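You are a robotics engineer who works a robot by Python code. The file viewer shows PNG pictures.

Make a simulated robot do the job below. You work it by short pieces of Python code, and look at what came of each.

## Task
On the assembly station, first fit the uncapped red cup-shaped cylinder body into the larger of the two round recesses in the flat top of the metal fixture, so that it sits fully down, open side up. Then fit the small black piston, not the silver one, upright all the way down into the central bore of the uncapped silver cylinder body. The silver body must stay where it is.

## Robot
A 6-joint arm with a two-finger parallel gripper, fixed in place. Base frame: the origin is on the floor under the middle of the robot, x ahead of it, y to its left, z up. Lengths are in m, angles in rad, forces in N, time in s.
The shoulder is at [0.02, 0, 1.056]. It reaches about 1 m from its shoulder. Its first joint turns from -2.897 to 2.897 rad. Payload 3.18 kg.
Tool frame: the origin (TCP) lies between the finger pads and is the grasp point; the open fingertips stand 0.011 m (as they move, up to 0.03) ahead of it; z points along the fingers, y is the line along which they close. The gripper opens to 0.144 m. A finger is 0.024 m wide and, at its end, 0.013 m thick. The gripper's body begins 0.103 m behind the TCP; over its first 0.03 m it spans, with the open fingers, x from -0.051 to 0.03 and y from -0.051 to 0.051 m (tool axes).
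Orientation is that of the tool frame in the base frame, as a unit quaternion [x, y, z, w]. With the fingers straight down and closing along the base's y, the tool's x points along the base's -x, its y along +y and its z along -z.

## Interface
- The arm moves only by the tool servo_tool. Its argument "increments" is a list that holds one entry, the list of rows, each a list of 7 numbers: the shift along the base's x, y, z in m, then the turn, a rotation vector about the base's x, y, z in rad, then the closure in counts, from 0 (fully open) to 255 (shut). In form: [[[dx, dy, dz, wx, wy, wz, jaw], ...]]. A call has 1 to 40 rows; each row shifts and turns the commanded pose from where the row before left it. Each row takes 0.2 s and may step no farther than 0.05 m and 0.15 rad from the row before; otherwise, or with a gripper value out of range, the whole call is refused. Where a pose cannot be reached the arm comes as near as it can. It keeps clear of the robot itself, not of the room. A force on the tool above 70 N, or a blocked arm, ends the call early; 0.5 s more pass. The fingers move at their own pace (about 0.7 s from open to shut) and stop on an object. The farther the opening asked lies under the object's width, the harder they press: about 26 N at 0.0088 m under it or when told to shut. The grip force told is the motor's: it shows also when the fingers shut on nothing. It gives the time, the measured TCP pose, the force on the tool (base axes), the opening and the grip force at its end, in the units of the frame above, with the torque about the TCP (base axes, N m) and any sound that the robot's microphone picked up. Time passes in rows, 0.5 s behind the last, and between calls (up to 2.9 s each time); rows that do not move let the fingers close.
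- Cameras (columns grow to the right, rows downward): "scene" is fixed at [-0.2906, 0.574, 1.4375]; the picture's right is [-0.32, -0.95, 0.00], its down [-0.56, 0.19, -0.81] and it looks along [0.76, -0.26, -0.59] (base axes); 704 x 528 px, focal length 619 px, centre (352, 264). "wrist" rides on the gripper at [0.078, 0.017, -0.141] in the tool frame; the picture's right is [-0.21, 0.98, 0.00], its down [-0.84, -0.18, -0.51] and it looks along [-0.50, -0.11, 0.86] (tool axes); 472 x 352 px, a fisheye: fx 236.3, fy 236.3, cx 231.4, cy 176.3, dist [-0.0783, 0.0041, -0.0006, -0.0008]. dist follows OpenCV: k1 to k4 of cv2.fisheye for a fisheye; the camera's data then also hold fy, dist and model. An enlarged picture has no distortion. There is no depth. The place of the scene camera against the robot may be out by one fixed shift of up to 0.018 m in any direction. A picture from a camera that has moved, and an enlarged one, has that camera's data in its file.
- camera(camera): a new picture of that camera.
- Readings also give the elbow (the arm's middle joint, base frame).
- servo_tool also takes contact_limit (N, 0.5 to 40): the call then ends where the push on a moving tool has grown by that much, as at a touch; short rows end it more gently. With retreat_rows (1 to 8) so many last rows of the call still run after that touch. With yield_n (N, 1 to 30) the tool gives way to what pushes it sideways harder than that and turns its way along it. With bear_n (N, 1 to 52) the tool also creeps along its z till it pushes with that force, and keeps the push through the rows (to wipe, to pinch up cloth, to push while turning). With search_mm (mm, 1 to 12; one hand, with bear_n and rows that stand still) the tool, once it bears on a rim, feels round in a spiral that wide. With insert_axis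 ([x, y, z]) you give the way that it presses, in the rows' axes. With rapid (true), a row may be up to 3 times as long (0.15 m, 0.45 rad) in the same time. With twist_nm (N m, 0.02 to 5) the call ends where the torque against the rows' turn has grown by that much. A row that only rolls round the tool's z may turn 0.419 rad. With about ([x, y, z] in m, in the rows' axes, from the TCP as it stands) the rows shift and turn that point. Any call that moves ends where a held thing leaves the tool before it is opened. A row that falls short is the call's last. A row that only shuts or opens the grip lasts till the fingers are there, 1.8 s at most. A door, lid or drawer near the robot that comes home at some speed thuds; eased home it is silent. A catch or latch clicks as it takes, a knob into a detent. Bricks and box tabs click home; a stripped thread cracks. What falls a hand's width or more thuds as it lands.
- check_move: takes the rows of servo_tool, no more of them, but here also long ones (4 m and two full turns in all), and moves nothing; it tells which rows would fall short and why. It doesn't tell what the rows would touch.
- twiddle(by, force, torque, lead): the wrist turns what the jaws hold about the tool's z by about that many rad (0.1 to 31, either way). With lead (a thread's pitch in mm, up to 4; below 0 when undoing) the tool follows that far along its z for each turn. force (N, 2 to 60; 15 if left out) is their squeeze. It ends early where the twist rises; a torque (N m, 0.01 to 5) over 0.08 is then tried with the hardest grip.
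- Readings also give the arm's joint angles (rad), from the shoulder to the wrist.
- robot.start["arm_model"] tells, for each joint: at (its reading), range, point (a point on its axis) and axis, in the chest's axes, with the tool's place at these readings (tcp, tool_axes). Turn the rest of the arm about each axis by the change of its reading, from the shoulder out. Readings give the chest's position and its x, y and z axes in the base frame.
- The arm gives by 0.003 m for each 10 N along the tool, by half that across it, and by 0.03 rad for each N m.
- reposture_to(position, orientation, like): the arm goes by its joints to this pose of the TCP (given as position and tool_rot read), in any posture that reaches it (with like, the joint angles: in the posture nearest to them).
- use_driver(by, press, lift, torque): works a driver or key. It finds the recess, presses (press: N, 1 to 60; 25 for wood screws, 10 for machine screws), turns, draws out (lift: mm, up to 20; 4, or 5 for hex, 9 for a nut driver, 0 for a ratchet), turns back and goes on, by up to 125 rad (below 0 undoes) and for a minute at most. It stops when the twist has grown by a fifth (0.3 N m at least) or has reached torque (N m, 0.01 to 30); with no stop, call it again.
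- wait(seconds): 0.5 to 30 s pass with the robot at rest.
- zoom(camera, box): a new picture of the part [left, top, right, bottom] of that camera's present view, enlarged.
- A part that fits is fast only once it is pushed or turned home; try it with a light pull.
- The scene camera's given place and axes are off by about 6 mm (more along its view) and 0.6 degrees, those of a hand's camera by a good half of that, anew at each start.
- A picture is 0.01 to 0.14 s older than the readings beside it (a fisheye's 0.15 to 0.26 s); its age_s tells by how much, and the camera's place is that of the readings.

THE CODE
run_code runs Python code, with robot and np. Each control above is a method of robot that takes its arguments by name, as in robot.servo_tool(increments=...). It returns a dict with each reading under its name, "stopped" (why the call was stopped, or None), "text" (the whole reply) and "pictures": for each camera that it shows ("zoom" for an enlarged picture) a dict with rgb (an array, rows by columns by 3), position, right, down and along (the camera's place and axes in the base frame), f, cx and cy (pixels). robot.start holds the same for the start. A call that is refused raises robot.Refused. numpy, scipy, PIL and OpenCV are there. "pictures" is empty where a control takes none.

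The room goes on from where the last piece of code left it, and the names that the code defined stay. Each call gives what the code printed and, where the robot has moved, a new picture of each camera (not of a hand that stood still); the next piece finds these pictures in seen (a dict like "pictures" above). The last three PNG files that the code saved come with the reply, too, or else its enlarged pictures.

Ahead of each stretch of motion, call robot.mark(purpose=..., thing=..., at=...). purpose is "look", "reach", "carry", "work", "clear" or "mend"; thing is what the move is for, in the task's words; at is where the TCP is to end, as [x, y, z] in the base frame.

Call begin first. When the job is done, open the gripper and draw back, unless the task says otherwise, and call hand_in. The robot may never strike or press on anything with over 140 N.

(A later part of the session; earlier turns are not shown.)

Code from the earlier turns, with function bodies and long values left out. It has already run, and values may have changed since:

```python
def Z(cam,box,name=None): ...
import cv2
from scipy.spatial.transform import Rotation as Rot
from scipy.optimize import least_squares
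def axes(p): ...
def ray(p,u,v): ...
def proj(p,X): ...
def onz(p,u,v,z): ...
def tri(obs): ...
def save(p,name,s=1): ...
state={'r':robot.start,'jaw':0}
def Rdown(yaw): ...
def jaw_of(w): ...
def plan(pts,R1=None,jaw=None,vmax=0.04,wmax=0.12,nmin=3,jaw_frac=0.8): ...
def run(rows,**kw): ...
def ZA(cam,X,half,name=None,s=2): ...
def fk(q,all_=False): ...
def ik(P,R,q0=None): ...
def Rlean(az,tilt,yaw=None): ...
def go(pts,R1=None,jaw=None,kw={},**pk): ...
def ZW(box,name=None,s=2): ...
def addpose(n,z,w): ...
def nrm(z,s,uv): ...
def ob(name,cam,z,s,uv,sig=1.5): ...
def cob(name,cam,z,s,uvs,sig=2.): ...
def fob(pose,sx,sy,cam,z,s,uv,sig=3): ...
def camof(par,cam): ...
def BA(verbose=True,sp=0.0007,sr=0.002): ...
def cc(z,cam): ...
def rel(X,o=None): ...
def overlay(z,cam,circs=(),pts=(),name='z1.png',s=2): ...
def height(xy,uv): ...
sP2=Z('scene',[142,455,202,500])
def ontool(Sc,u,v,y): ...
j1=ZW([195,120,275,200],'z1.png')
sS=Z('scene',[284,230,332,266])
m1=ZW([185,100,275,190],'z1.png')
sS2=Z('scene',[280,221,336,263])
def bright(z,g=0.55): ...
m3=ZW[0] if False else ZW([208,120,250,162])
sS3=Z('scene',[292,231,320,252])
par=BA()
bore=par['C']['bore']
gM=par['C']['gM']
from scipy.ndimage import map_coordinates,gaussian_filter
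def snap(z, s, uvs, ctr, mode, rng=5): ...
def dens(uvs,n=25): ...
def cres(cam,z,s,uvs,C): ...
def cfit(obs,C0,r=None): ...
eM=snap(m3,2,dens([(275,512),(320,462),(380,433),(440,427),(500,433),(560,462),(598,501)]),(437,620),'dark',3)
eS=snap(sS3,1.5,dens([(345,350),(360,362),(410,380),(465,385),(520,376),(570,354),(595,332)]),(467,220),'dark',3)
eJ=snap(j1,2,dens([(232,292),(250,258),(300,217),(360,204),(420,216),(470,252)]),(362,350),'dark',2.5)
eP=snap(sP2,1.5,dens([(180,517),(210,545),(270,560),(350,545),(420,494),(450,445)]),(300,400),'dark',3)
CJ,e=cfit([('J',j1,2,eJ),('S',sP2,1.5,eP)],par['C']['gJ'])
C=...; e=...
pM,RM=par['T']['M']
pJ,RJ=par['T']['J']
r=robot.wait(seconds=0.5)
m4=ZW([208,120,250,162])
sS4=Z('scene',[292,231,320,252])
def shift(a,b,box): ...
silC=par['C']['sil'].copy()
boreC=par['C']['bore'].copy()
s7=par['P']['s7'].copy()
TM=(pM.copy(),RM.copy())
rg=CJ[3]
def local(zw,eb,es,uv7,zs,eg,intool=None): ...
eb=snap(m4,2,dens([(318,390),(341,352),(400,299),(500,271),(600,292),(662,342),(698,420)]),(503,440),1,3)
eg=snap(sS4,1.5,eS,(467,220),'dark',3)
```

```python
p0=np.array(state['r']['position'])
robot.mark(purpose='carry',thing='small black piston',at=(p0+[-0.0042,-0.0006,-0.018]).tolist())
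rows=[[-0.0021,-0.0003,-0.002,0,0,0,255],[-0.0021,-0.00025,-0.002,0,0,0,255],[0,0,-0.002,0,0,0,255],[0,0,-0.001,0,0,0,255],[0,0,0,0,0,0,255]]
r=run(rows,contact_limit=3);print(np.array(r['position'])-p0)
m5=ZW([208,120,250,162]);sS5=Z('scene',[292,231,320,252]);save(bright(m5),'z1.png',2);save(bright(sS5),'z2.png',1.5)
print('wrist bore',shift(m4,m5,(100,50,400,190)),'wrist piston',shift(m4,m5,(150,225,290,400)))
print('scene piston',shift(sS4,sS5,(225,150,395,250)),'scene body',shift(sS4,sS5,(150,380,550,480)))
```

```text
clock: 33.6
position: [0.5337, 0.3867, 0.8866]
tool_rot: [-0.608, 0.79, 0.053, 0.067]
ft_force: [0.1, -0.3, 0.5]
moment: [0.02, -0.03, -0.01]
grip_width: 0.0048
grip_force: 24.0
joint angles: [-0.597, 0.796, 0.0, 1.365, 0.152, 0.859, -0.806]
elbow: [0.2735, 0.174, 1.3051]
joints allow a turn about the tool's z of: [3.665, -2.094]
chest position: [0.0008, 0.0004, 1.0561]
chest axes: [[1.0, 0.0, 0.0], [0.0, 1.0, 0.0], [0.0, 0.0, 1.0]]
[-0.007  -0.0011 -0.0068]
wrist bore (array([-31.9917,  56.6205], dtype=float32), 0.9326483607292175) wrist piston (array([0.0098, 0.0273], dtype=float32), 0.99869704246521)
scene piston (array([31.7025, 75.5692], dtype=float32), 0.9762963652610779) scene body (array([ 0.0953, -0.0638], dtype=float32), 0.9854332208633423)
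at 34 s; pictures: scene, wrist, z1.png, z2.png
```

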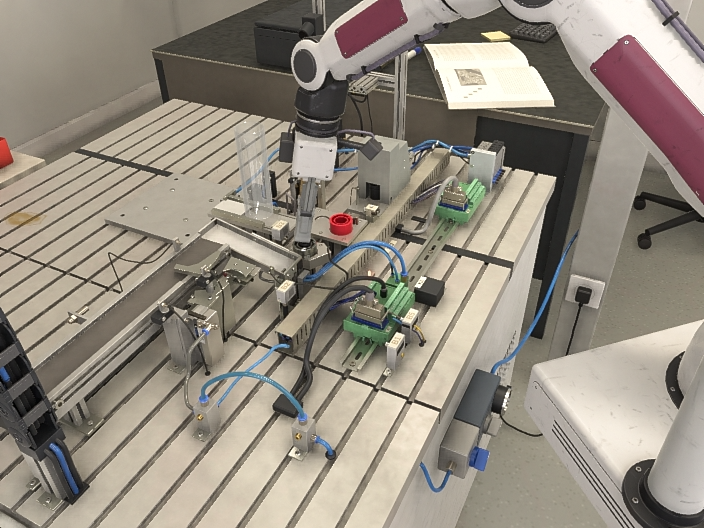

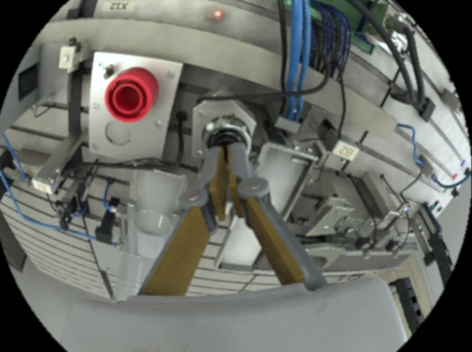

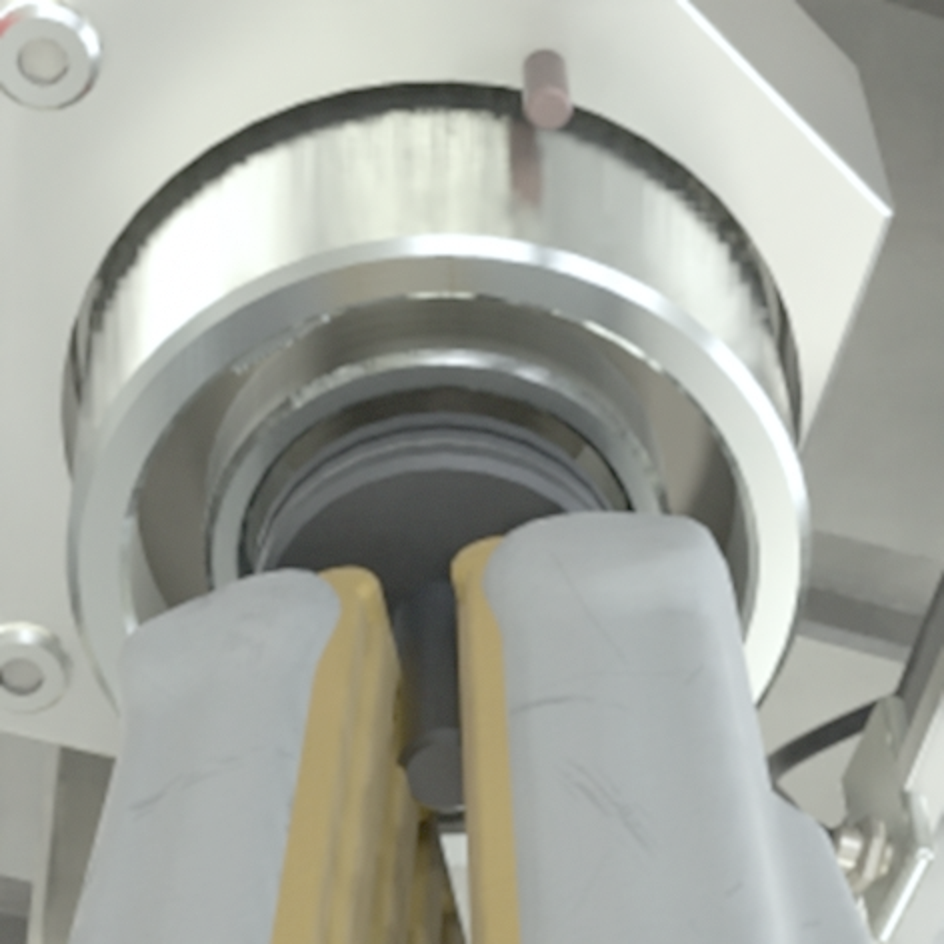

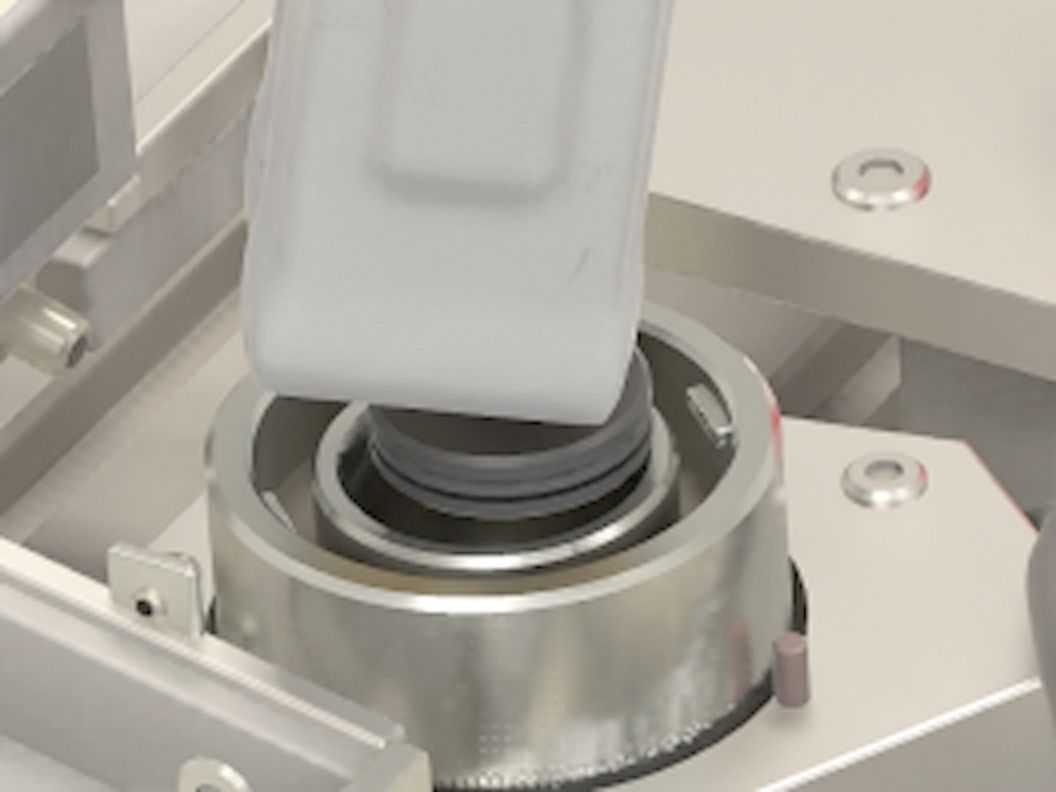

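```python
eb=snap(m5,2,dens([(246,515),(275,463),(335,411),(438,385),(535,403),(595,447),(628,502)]),(437,555),1,3)
eg=snap(sS5,1.5,eS+[31*1.5,75*1.5],(513,330),'dark',3)
Cg,it2=local(m5,eb,np.array([(133,520),(748,550),(440,296),(600,331),(700,413),(175,420)],float),np.array([20,674]),sS5,eg)
Cg,it2=local(m5,eb,None,None,sS5,eg)
```

```text
rms 1.3614452724679804 [-0.0046 -0.0005 -0.0104  0.0073  0.0002  0.0317  0.0072 -0.0101 -0.0113] offset mm [-0.47 -0.8   3.82]
rms 1.2302174664954473 [-0.0042  0.     -0.0116  0.0077  0.0003  0.0305  0.0099 -0.0061 -0.0003] offset mm [-0.45 -0.82  3.8 ]
at 34 s; pictures: z1.png, z2.png
```

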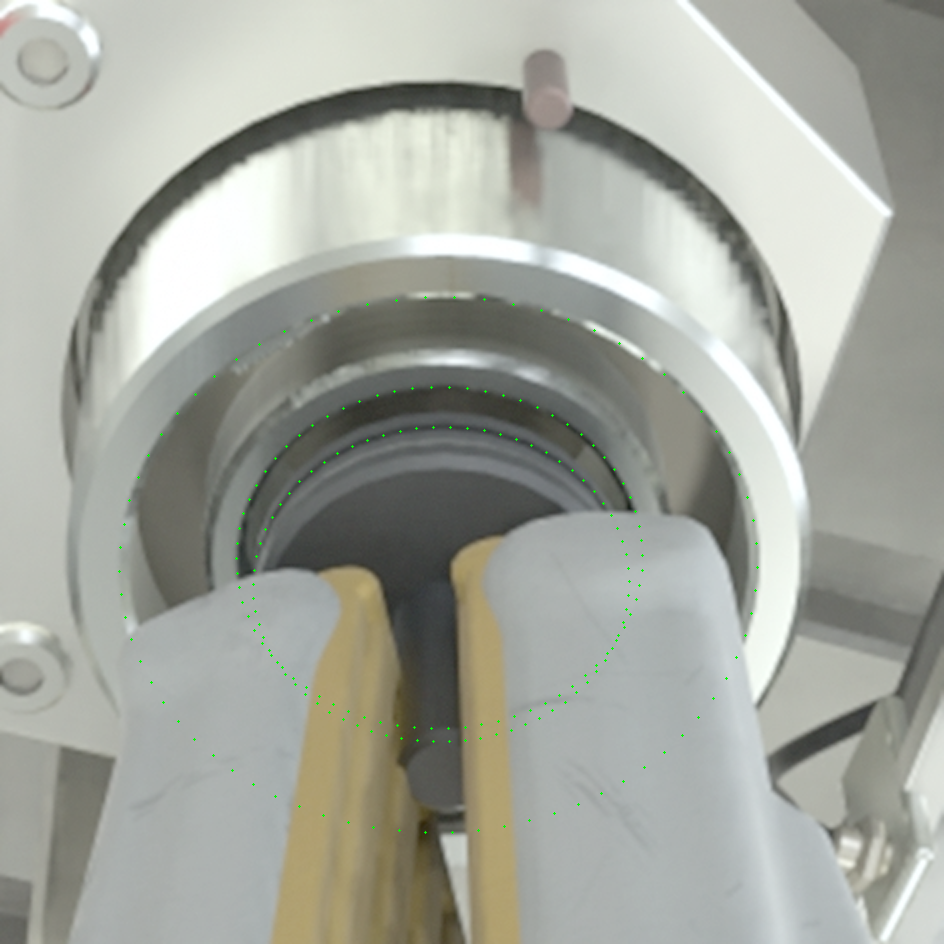

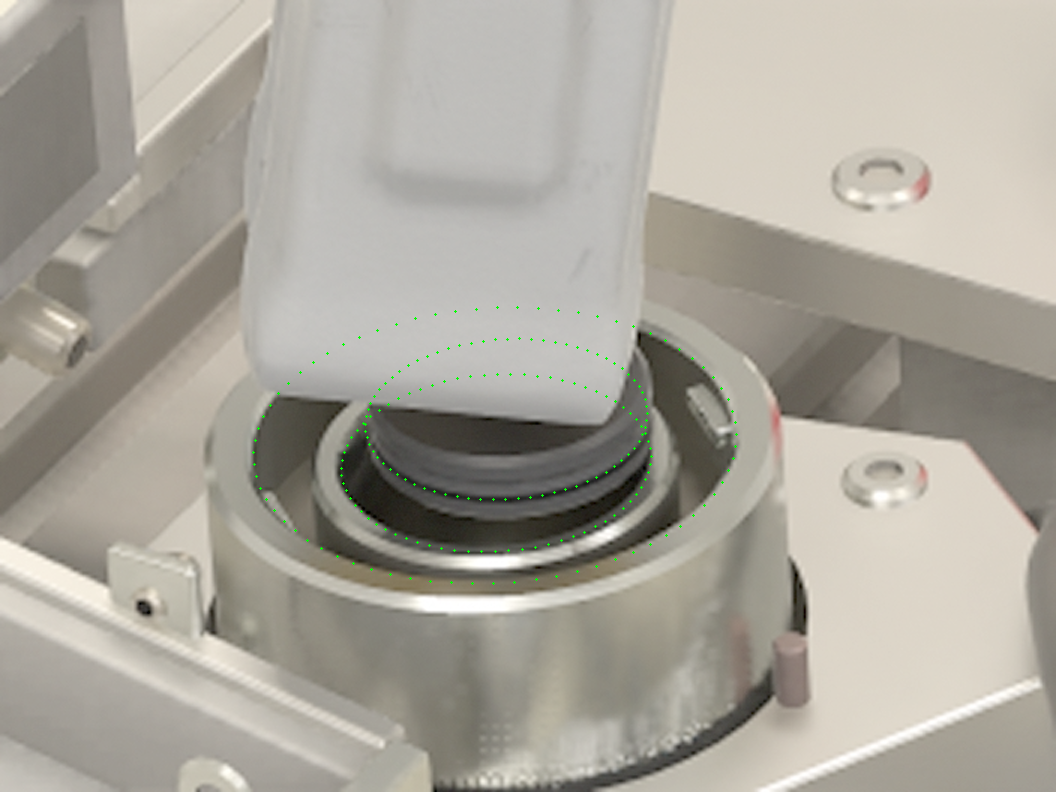

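```python
p0=np.array(state['r']['position'])
robot.mark(purpose='carry',thing='small black piston',at=(p0+[0.0004,0.001,-0.01]).tolist())
rows=[[0.0004,0.0009,-0.0008,0,0,0,255]]+[[0,0,-z,0,0,0,255] for z in (0.001,0.0012,0.0015,0.0015,0.0015,0.0015,0.001,0)]
r=run(rows,contact_limit=3.5);print(np.array(r['position'])-p0)
m6=ZW([208,120,250,162]);sS6=Z('scene',[292,231,320,252]);save(bright(m6),'z1.png',2);save(bright(sS6),'z2.png',1.5)
print('wrist piston',shift(m4,m6,(150,235,290,400)))
print('scene finger',shift(sS5,sS6,(175,60,420,270)),'scene body',shift(sS4,sS6,(150,420,550,500)))
```

```text
clock: 34.7
position: [0.534, 0.386, 0.8862]
tool_rot: [-0.608, 0.79, 0.053, 0.067]
ft_force: [-0.1, 0.7, -0.5]
moment: [0.01, 0.0, -0.01]
grip_width: 0.0048
grip_force: 24.2
joint angles: [-0.597, 0.798, 0.0, 1.363, 0.152, 0.859, -0.806]
elbow: [0.2735, 0.174, 1.3051]
joints allow a turn about the tool's z of: [3.665, -2.094]
chest position: [0.0008, 0.0004, 1.0561]
chest axes: [[1.0, 0.0, 0.0], [0.0, 1.0, 0.0], [0.0, 0.0, 1.0]]
stopped in row 3: the force on the tool changed by as much as was asked; the commanded pose now lies on the row's line, as far along as the tool got
STOPPED stopped in row 3: the force on the tool changed by as much as was asked; the commanded pose now lies on the row's line, as far along as the tool got
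[ 0.0003 -0.0007 -0.0004]
wrist piston (array([0.0055, 0.043 ], dtype=float32), 0.998940110206604)
scene finger (array([-6.7377,  4.0887], dtype=float32), 0.9731003642082214) scene body (array([ 0.0354, -0.0682], dtype=float32), 0.9836323857307434)
at 35 s; pictures: scene, wrist, z1.png, z2.png
```

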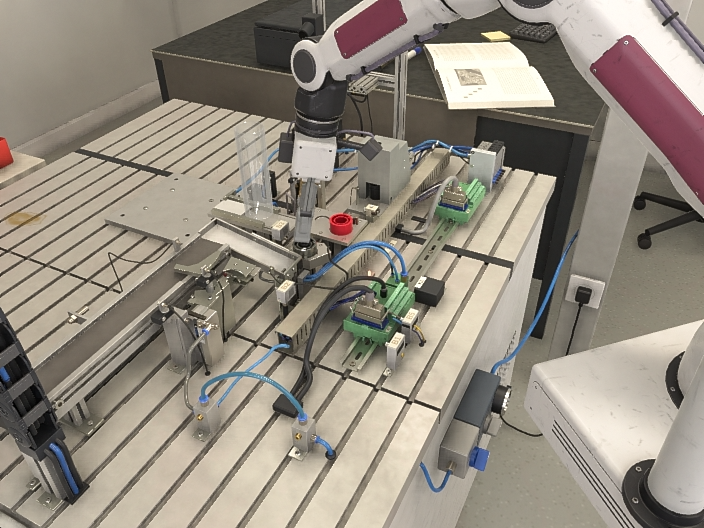

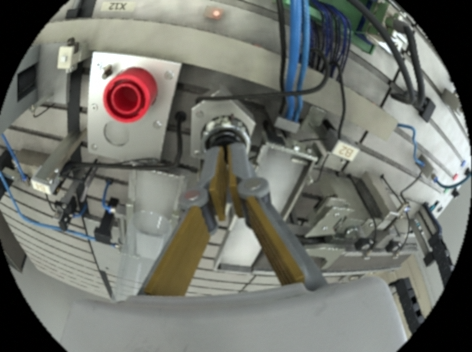

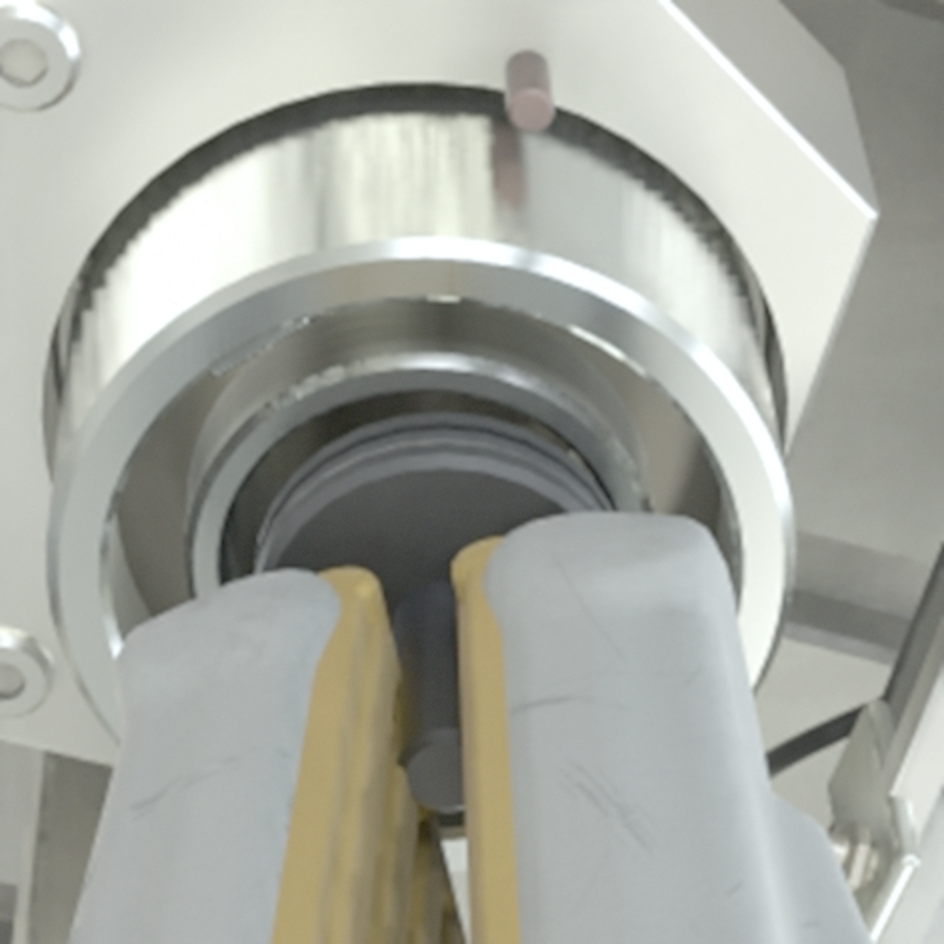

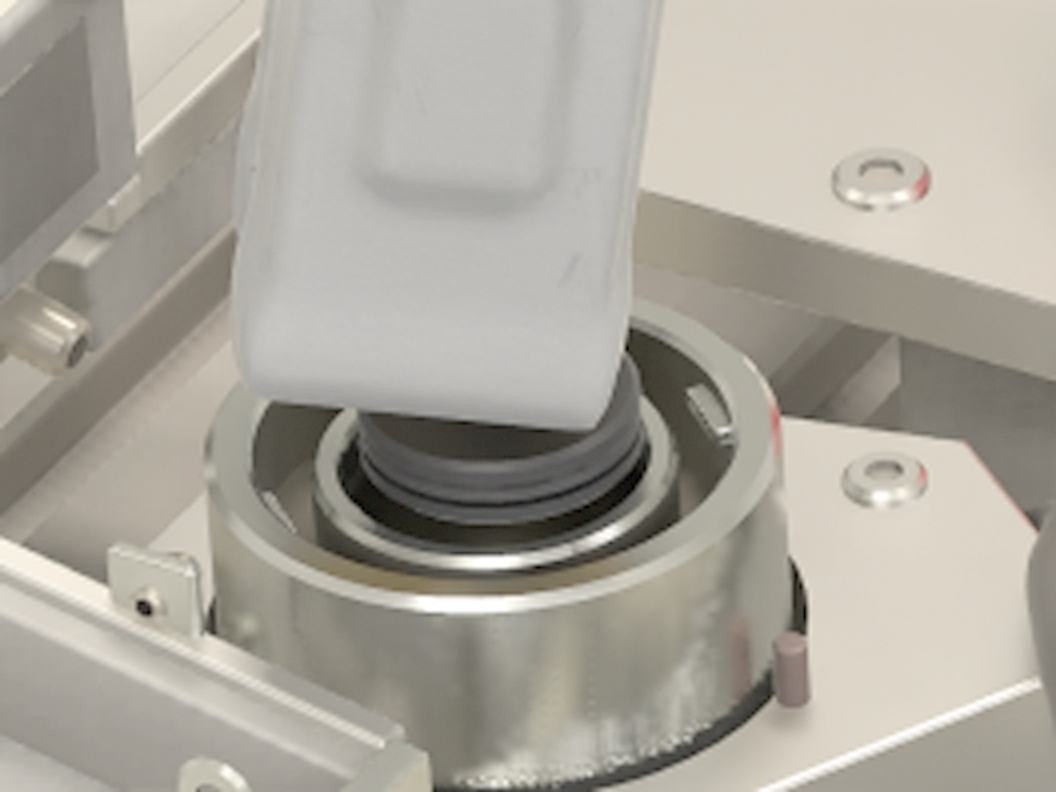

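```python
r=robot.wait(seconds=0.5);print(r['text']);state['r']=r
m7=ZW([208,120,250,162]);sS7=Z('scene',[292,231,320,252])
print('wrist bore',shift(m6,m7,(100,50,400,190)),'scene finger',shift(sS6,sS7,(175,60,420,270)))
eb=snap(m7,2,dens([(228,515),(257,463),(320,412),(420,388),(517,405),(580,450),(611,502)]),(420,558),1,3)
eg=snap(sS7,1.5,eS+[24.3*1.5,79*1.5],(503,336),'dark',3)
Cg,it2=local(m7,eb,None,None,sS7,eg)
sS8=Z('scene',[262,195,342,255]);save(sS8,'z3.png',1.5)
```

```text
clock: 35.2
position: [0.534, 0.386, 0.8862]
tool_rot: [-0.608, 0.79, 0.053, 0.067]
ft_force: [-0.4, 0.0, 0.3]
mean force: [-0.18, -0.19, 0.54]
moment: [-0.01, 0.03, 0.0]
grip_width: 0.0048
grip_force: 24.0
joint angles: [-0.597, 0.798, 0.0, 1.363, 0.152, 0.859, -0.806]
elbow: [0.2735, 0.174, 1.3051]
chest position: [0.0008, 0.0004, 1.0561]
chest axes: [[1.0, 0.0, 0.0], [0.0, 1.0, 0.0], [0.0, 0.0, 1.0]]
wrist bore (array([-0.1733,  0.1384], dtype=float32), 0.9990167617797852) scene finger (array([0.0676, 0.0045], dtype=float32), 0.9972817301750183)
rms 1.3805974288105762 [-0.0044  0.0011 -0.0118  0.0076  0.0003  0.0303 -0.0139  0.0115 -0.0021] offset mm [-1.18 -0.39  3.87]
at 35 s; pictures: scene, wrist, z1.png, z2.png, z3.png
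```

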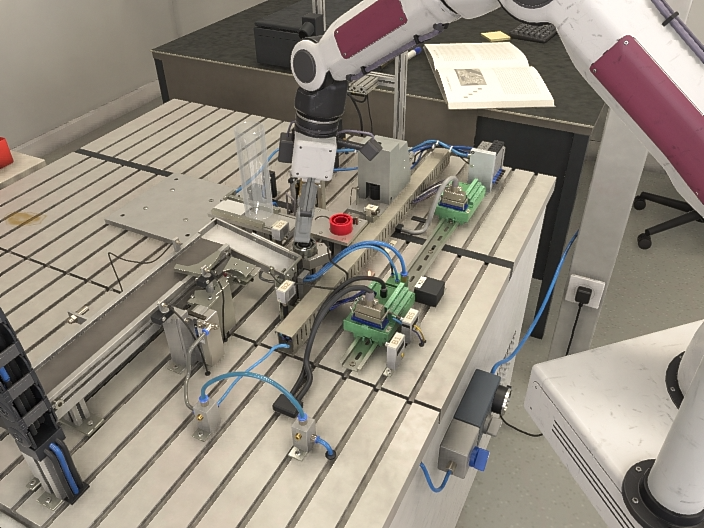

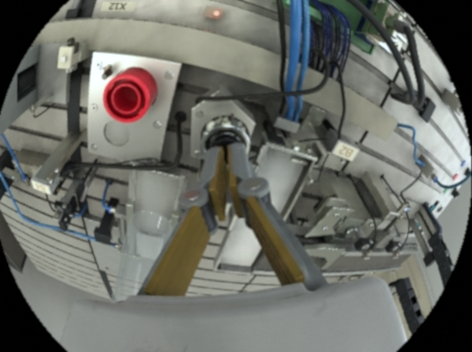

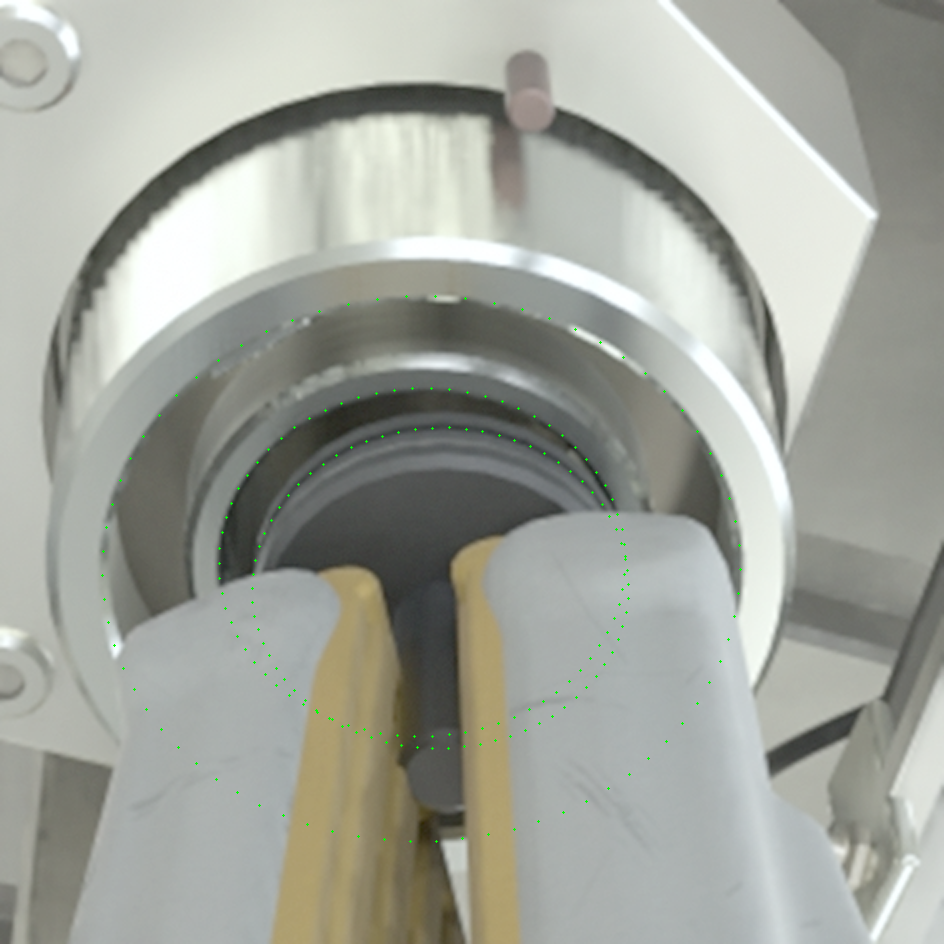

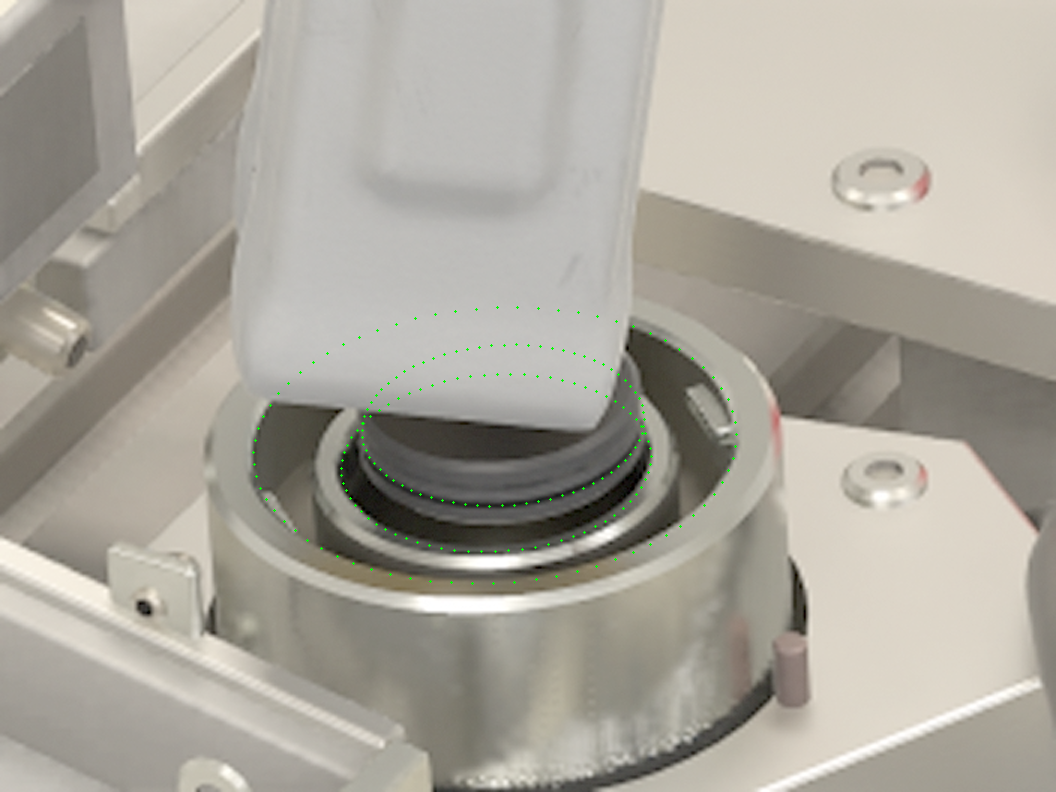

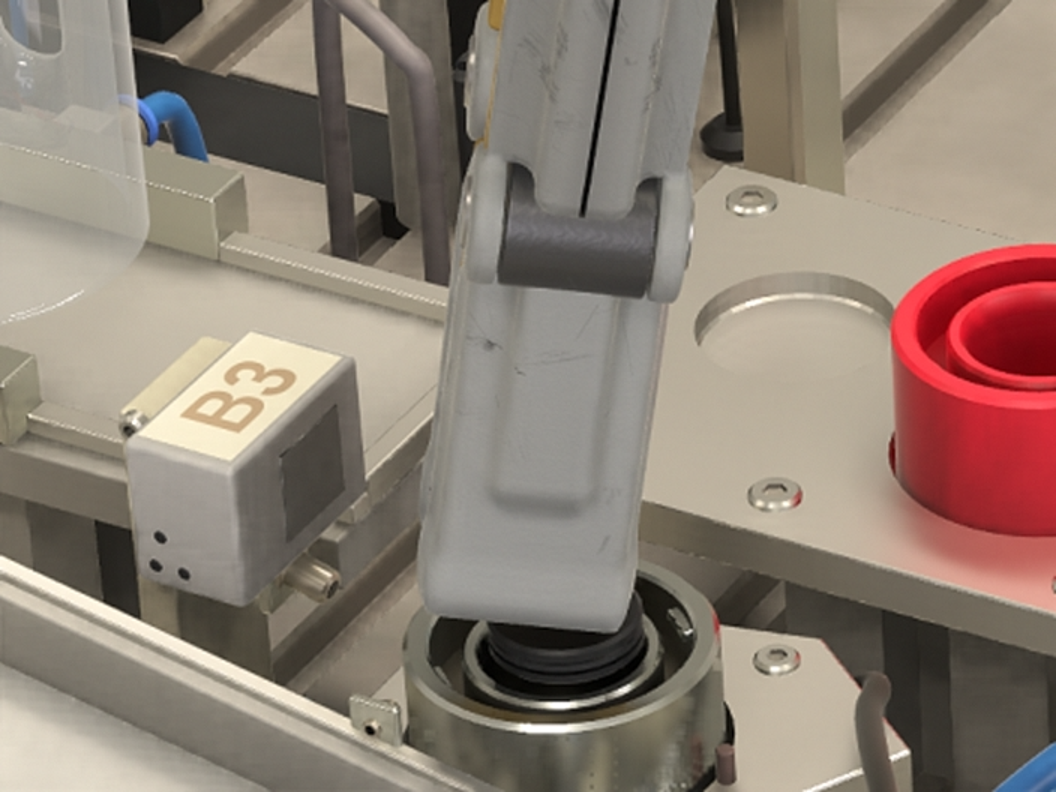

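```python
p0=np.array(state['r']['position'])
robot.mark(purpose='carry',thing='small black piston',at=(p0+[0.0012,0.0004,-0.01]).tolist())
rows=[[0.0003,0.0001,-z,0,0,0,255] for z in (0,0.0001,0.0002,0.0003)]+[[0,0,0,0,0,0,255]]*3
r=run(rows,contact_limit=4);print(np.array(r['position'])-p0)
def look(ref_w,ref_s,eb0,eg0):
    zw=ZW([208,120,250,162]);zs=Z('scene',[292,231,320,252])
    dw,q1=shift(ref_w,zw,(100,100,380,195));ds,q2=shift(ref_s,zs,(175,60,420,270))
    print('wrist bore',dw,q1,'scene finger',ds,q2,'piston in hand',shift(m4,zw,(150,235,290,400)),'body',shift(sS4,zs,(150,420,550,500)))
    eb=snap(zw,2,eb0+2*dw,eb0.mean(0)+2*dw+[0,125],1,2);eg=eg0+1.5*ds
    return zw,zs,eb,eg,local(zw,eb,None,None,zs,eg)[0]
m8,sS9,eb8,eg8,Cg=look(m7,sS7,eb,eg)
```

```text
clock: 36.8
position: [0.5351, 0.3865, 0.8858]
tool_rot: [-0.608, 0.79, 0.053, 0.067]
ft_force: [-0.7, 0.9, 0.5]
mean force: [-0.35, -0.05, -0.3]
moment: [0.02, 0.02, 0.05]
grip_width: 0.0048
grip_force: 23.9
joint angles: [-0.597, 0.801, 0.0, 1.358, 0.152, 0.86, -0.806]
elbow: [0.2759, 0.1738, 1.3013]
joints allow a turn about the tool's z of: [3.665, -2.094]
chest position: [0.0008, 0.0004, 1.0561]
chest axes: [[1.0, 0.0, 0.0], [0.0, 1.0, 0.0], [0.0, 0.0, 1.0]]
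[ 0.0011  0.0005 -0.0004]
wrist bore [ 7.2373 -5.0813] 0.993567168712616 scene finger [-8.2124  2.6825] 0.9837355017662048 piston in hand (array([0.0117, 0.0515], dtype=float32), 0.9986969828605652) body (array([ 0.035 , -0.0588], dtype=float32), 0.9878963232040405)
rms 1.601275887562705 [-0.0038  0.001  -0.0119  0.0074  0.0002  0.0311 -0.0044  0.0049 -0.0007] offset mm [-0.16  0.17  2.96]
at 37 s; pictures: scene, wrist, z1.png, z2.png
```

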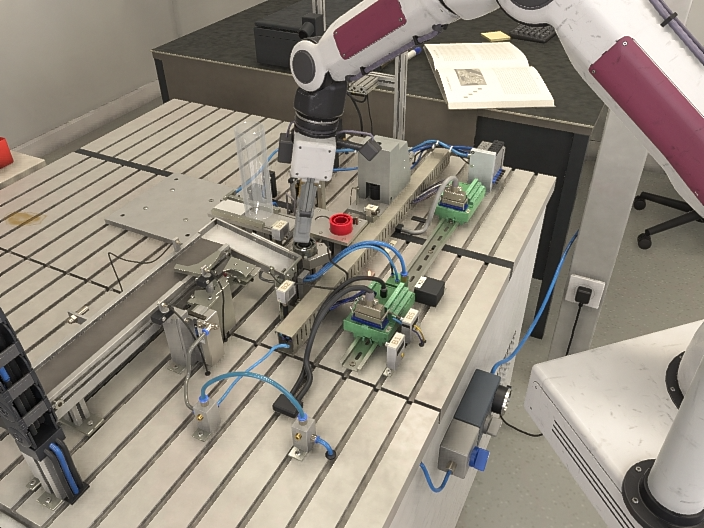

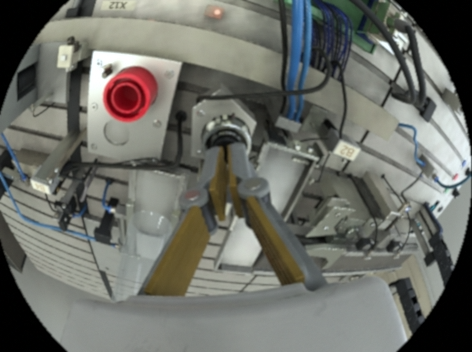

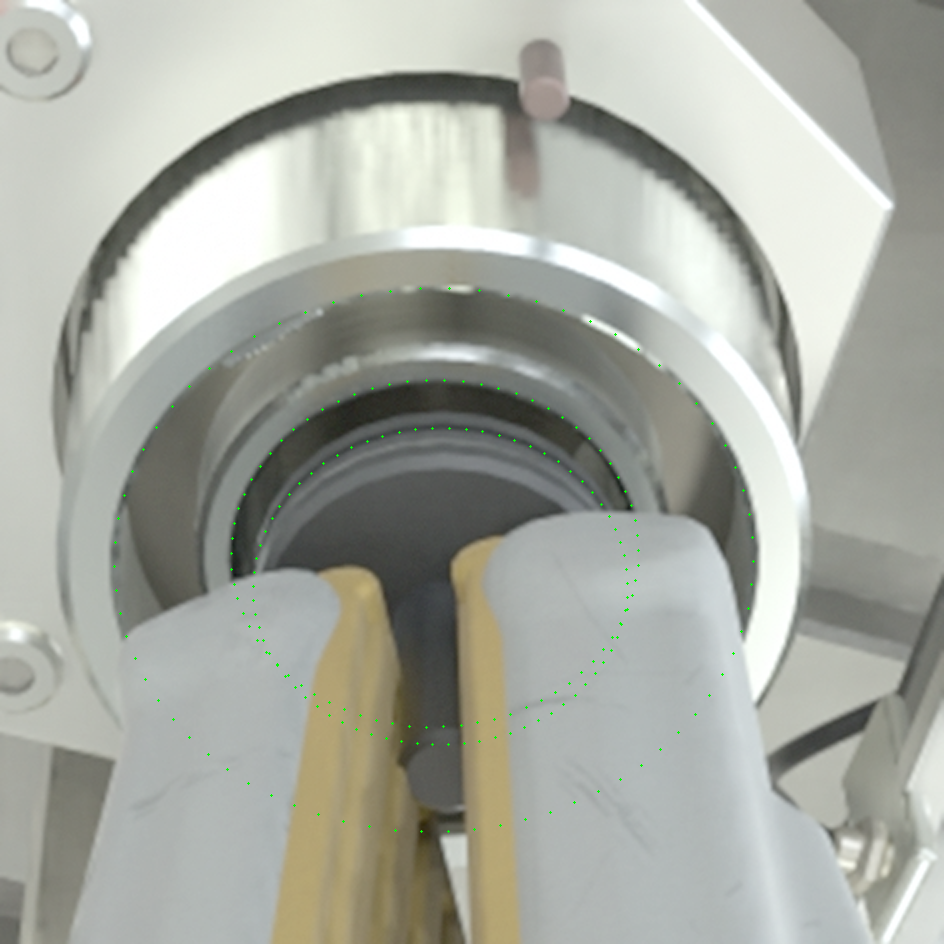

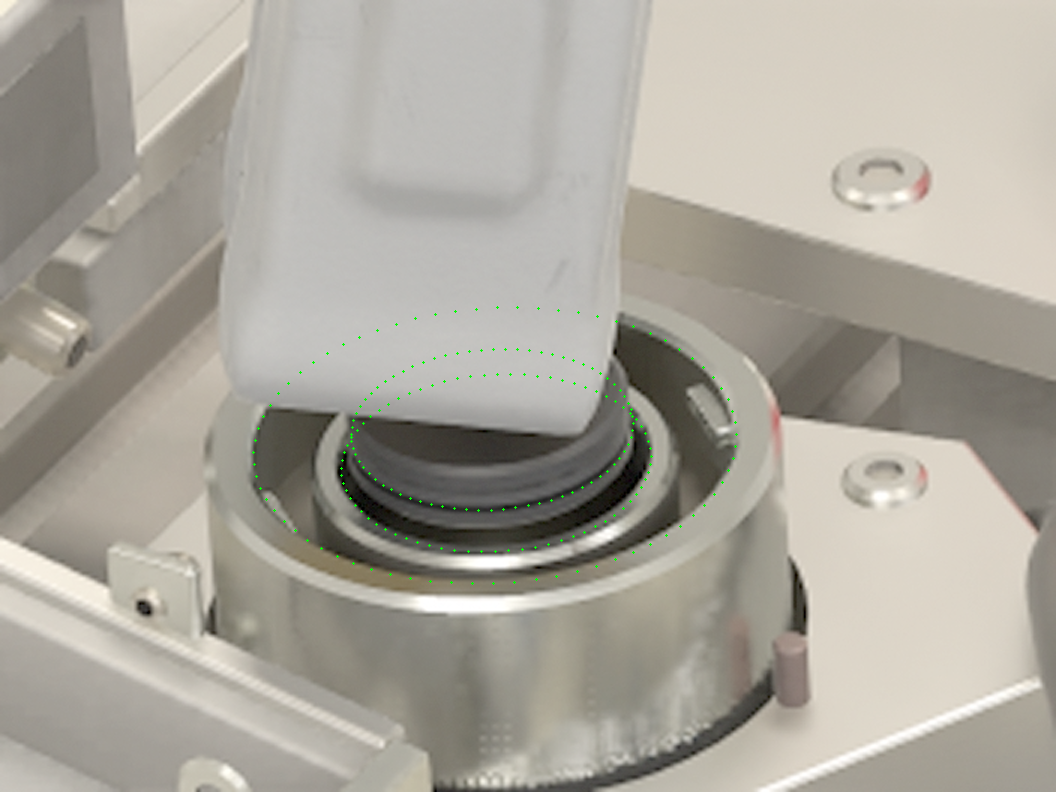

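```python
p0=np.array(state['r']['position'])
robot.mark(purpose='carry',thing='small black piston',at=(p0+[0,0,-0.0093]).tolist())
rows=[[0,0,-z,0,0,0,255] for z in (0.001,0.0015,0.0015,0.0015,0.0015,0.0013,0.001,0,0,0)]
r=run(rows,contact_limit=4.5);print(np.array(r['position'])-p0)
m9=ZW([208,120,250,162]);sS10=Z('scene',[292,231,320,252]);save(bright(m9),'z1.png',2);save(bright(sS10),'z2.png',1.5)
print('piston in hand',shift(m4,m9,(150,270,290,400)))
print('scene finger',shift(sS9,sS10,(175,60,400,270)),'scene body',shift(sS4,sS10,(150,420,550,500)))
```

```text
clock: 39.1
position: [0.5366, 0.3887, 0.8773]
tool_rot: [-0.608, 0.79, 0.053, 0.067]
ft_force: [0.5, -0.1, 0.5]
mean force: [-0.69, -0.65, 4.13]
moment: [0.03, 0.01, -0.02]
grip_width: 0.0048
grip_force: 24.4
joint angles: [-0.597, 0.812, 0.0, 1.363, 0.154, 0.845, -0.808]
elbow: [0.2774, 0.1731, 1.2987]
joints allow a turn about the tool's z of: [3.84, -2.094]
chest position: [0.0008, 0.0004, 1.0561]
chest axes: [[1.0, 0.0, 0.0], [0.0, 1.0, 0.0], [0.0, 0.0, 1.0]]
stopped in row 9: the force on the tool changed by as much as was asked; the commanded pose now lies on the row's line, as far along as the tool got
STOPPED stopped in row 9: the force on the tool changed by as much as was asked; the commanded pose now lies on the row's line, as far along as the tool got
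[ 0.0015  0.0022 -0.0085]
piston in hand (array([0.0337, 0.1134], dtype=float32), 0.9968956112861633)
scene finger (array([ 3.0726, 59.5244], dtype=float32), 0.9750035405158997) scene body (array([ 0.2432, -0.149 ], dtype=float32), 0.9595179557800293)
at 39 s; pictures: scene, wrist, z1.png, z2.png
```

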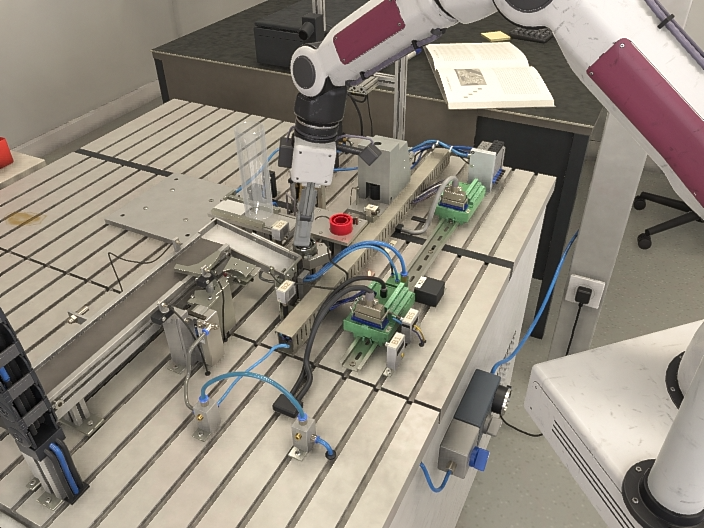

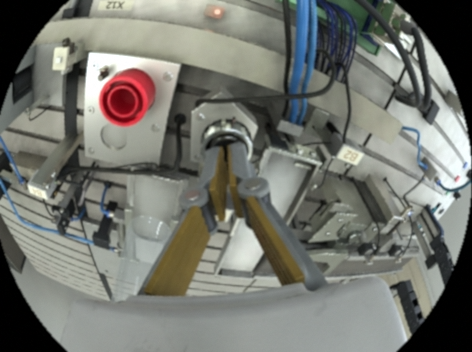

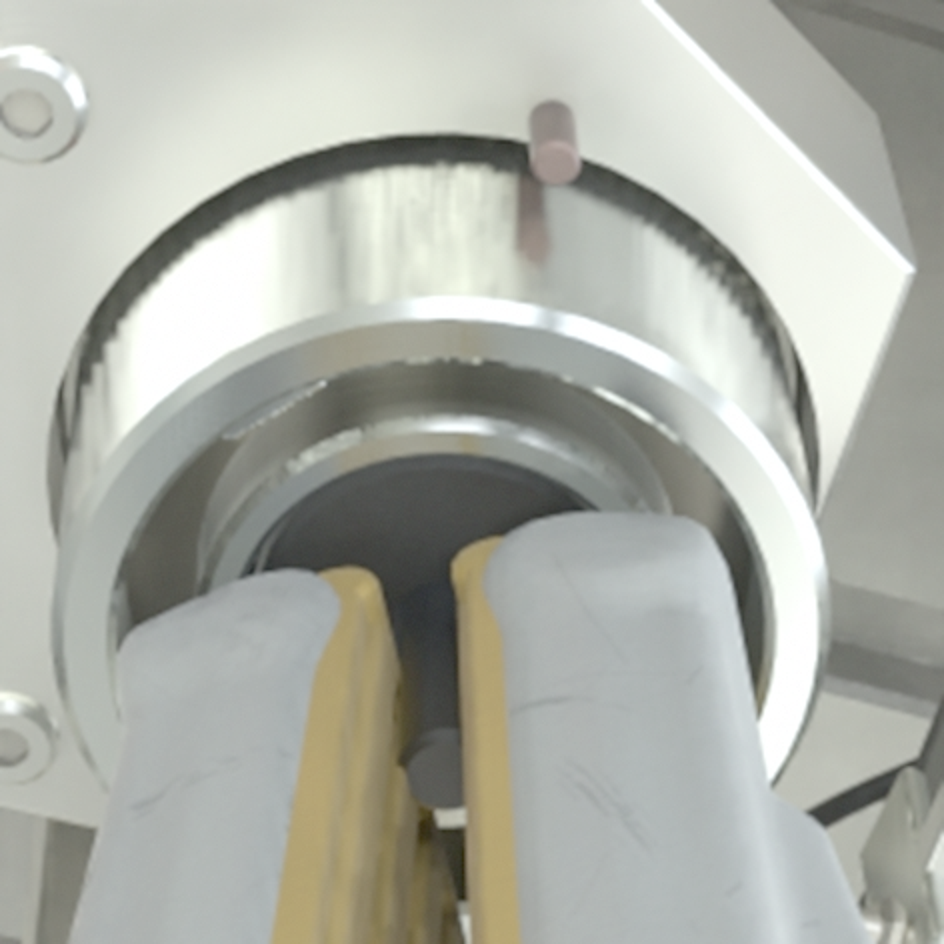

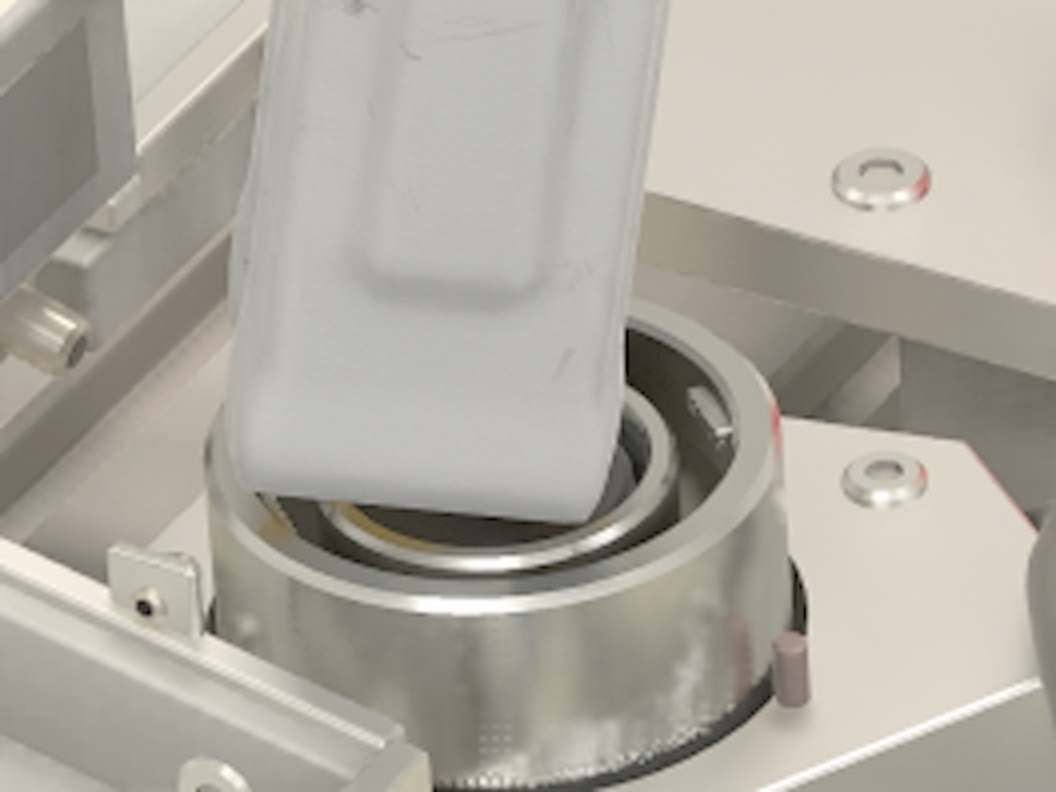

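```python
p0=np.array(state['r']['position'])
robot.mark(purpose='clear',thing='small black piston',at=(p0+[0,0,0.0005]).tolist())
jo=round(jaw_of(0.015))
r=run([[0,0,0.0005,0,0,0,jo]]+[[0,0,0,0,0,0,jo]]*3)
m10=ZW([208,120,250,162]);sS11=Z('scene',[292,231,320,252]);save(bright(m10),'z1.png',2);save(bright(sS11),'z2.png',1.5)
print('scene body',shift(sS4,sS11,(150,420,550,500)))
```

```text
clock: 40.5
position: [0.5372, 0.3867, 0.8792]
tool_rot: [-0.608, 0.79, 0.053, 0.067]
ft_force: [-1.4, 0.9, 2.4]
mean force: [-1.1, 0.45, 2.27]
moment: [-0.01, 0.04, 0.01]
grip_width: 0.0148
grip_force: 0.1
joint angles: [-0.597, 0.812, 0.0, 1.36, 0.154, 0.848, -0.81]
elbow: [0.2774, 0.1731, 1.2987]
joints allow a turn about the tool's z of: [3.84, -2.094]
chest position: [0.0007, 0.0004, 1.0561]
chest axes: [[1.0, 0.0, 0.0001], [0.0, 1.0, 0.0], [-0.0001, 0.0, 1.0]]
scene body (array([-0.3258, -1.0163], dtype=float32), 0.8926711678504944)
at 41 s; pictures: scene, wrist, z1.png, z2.png
```

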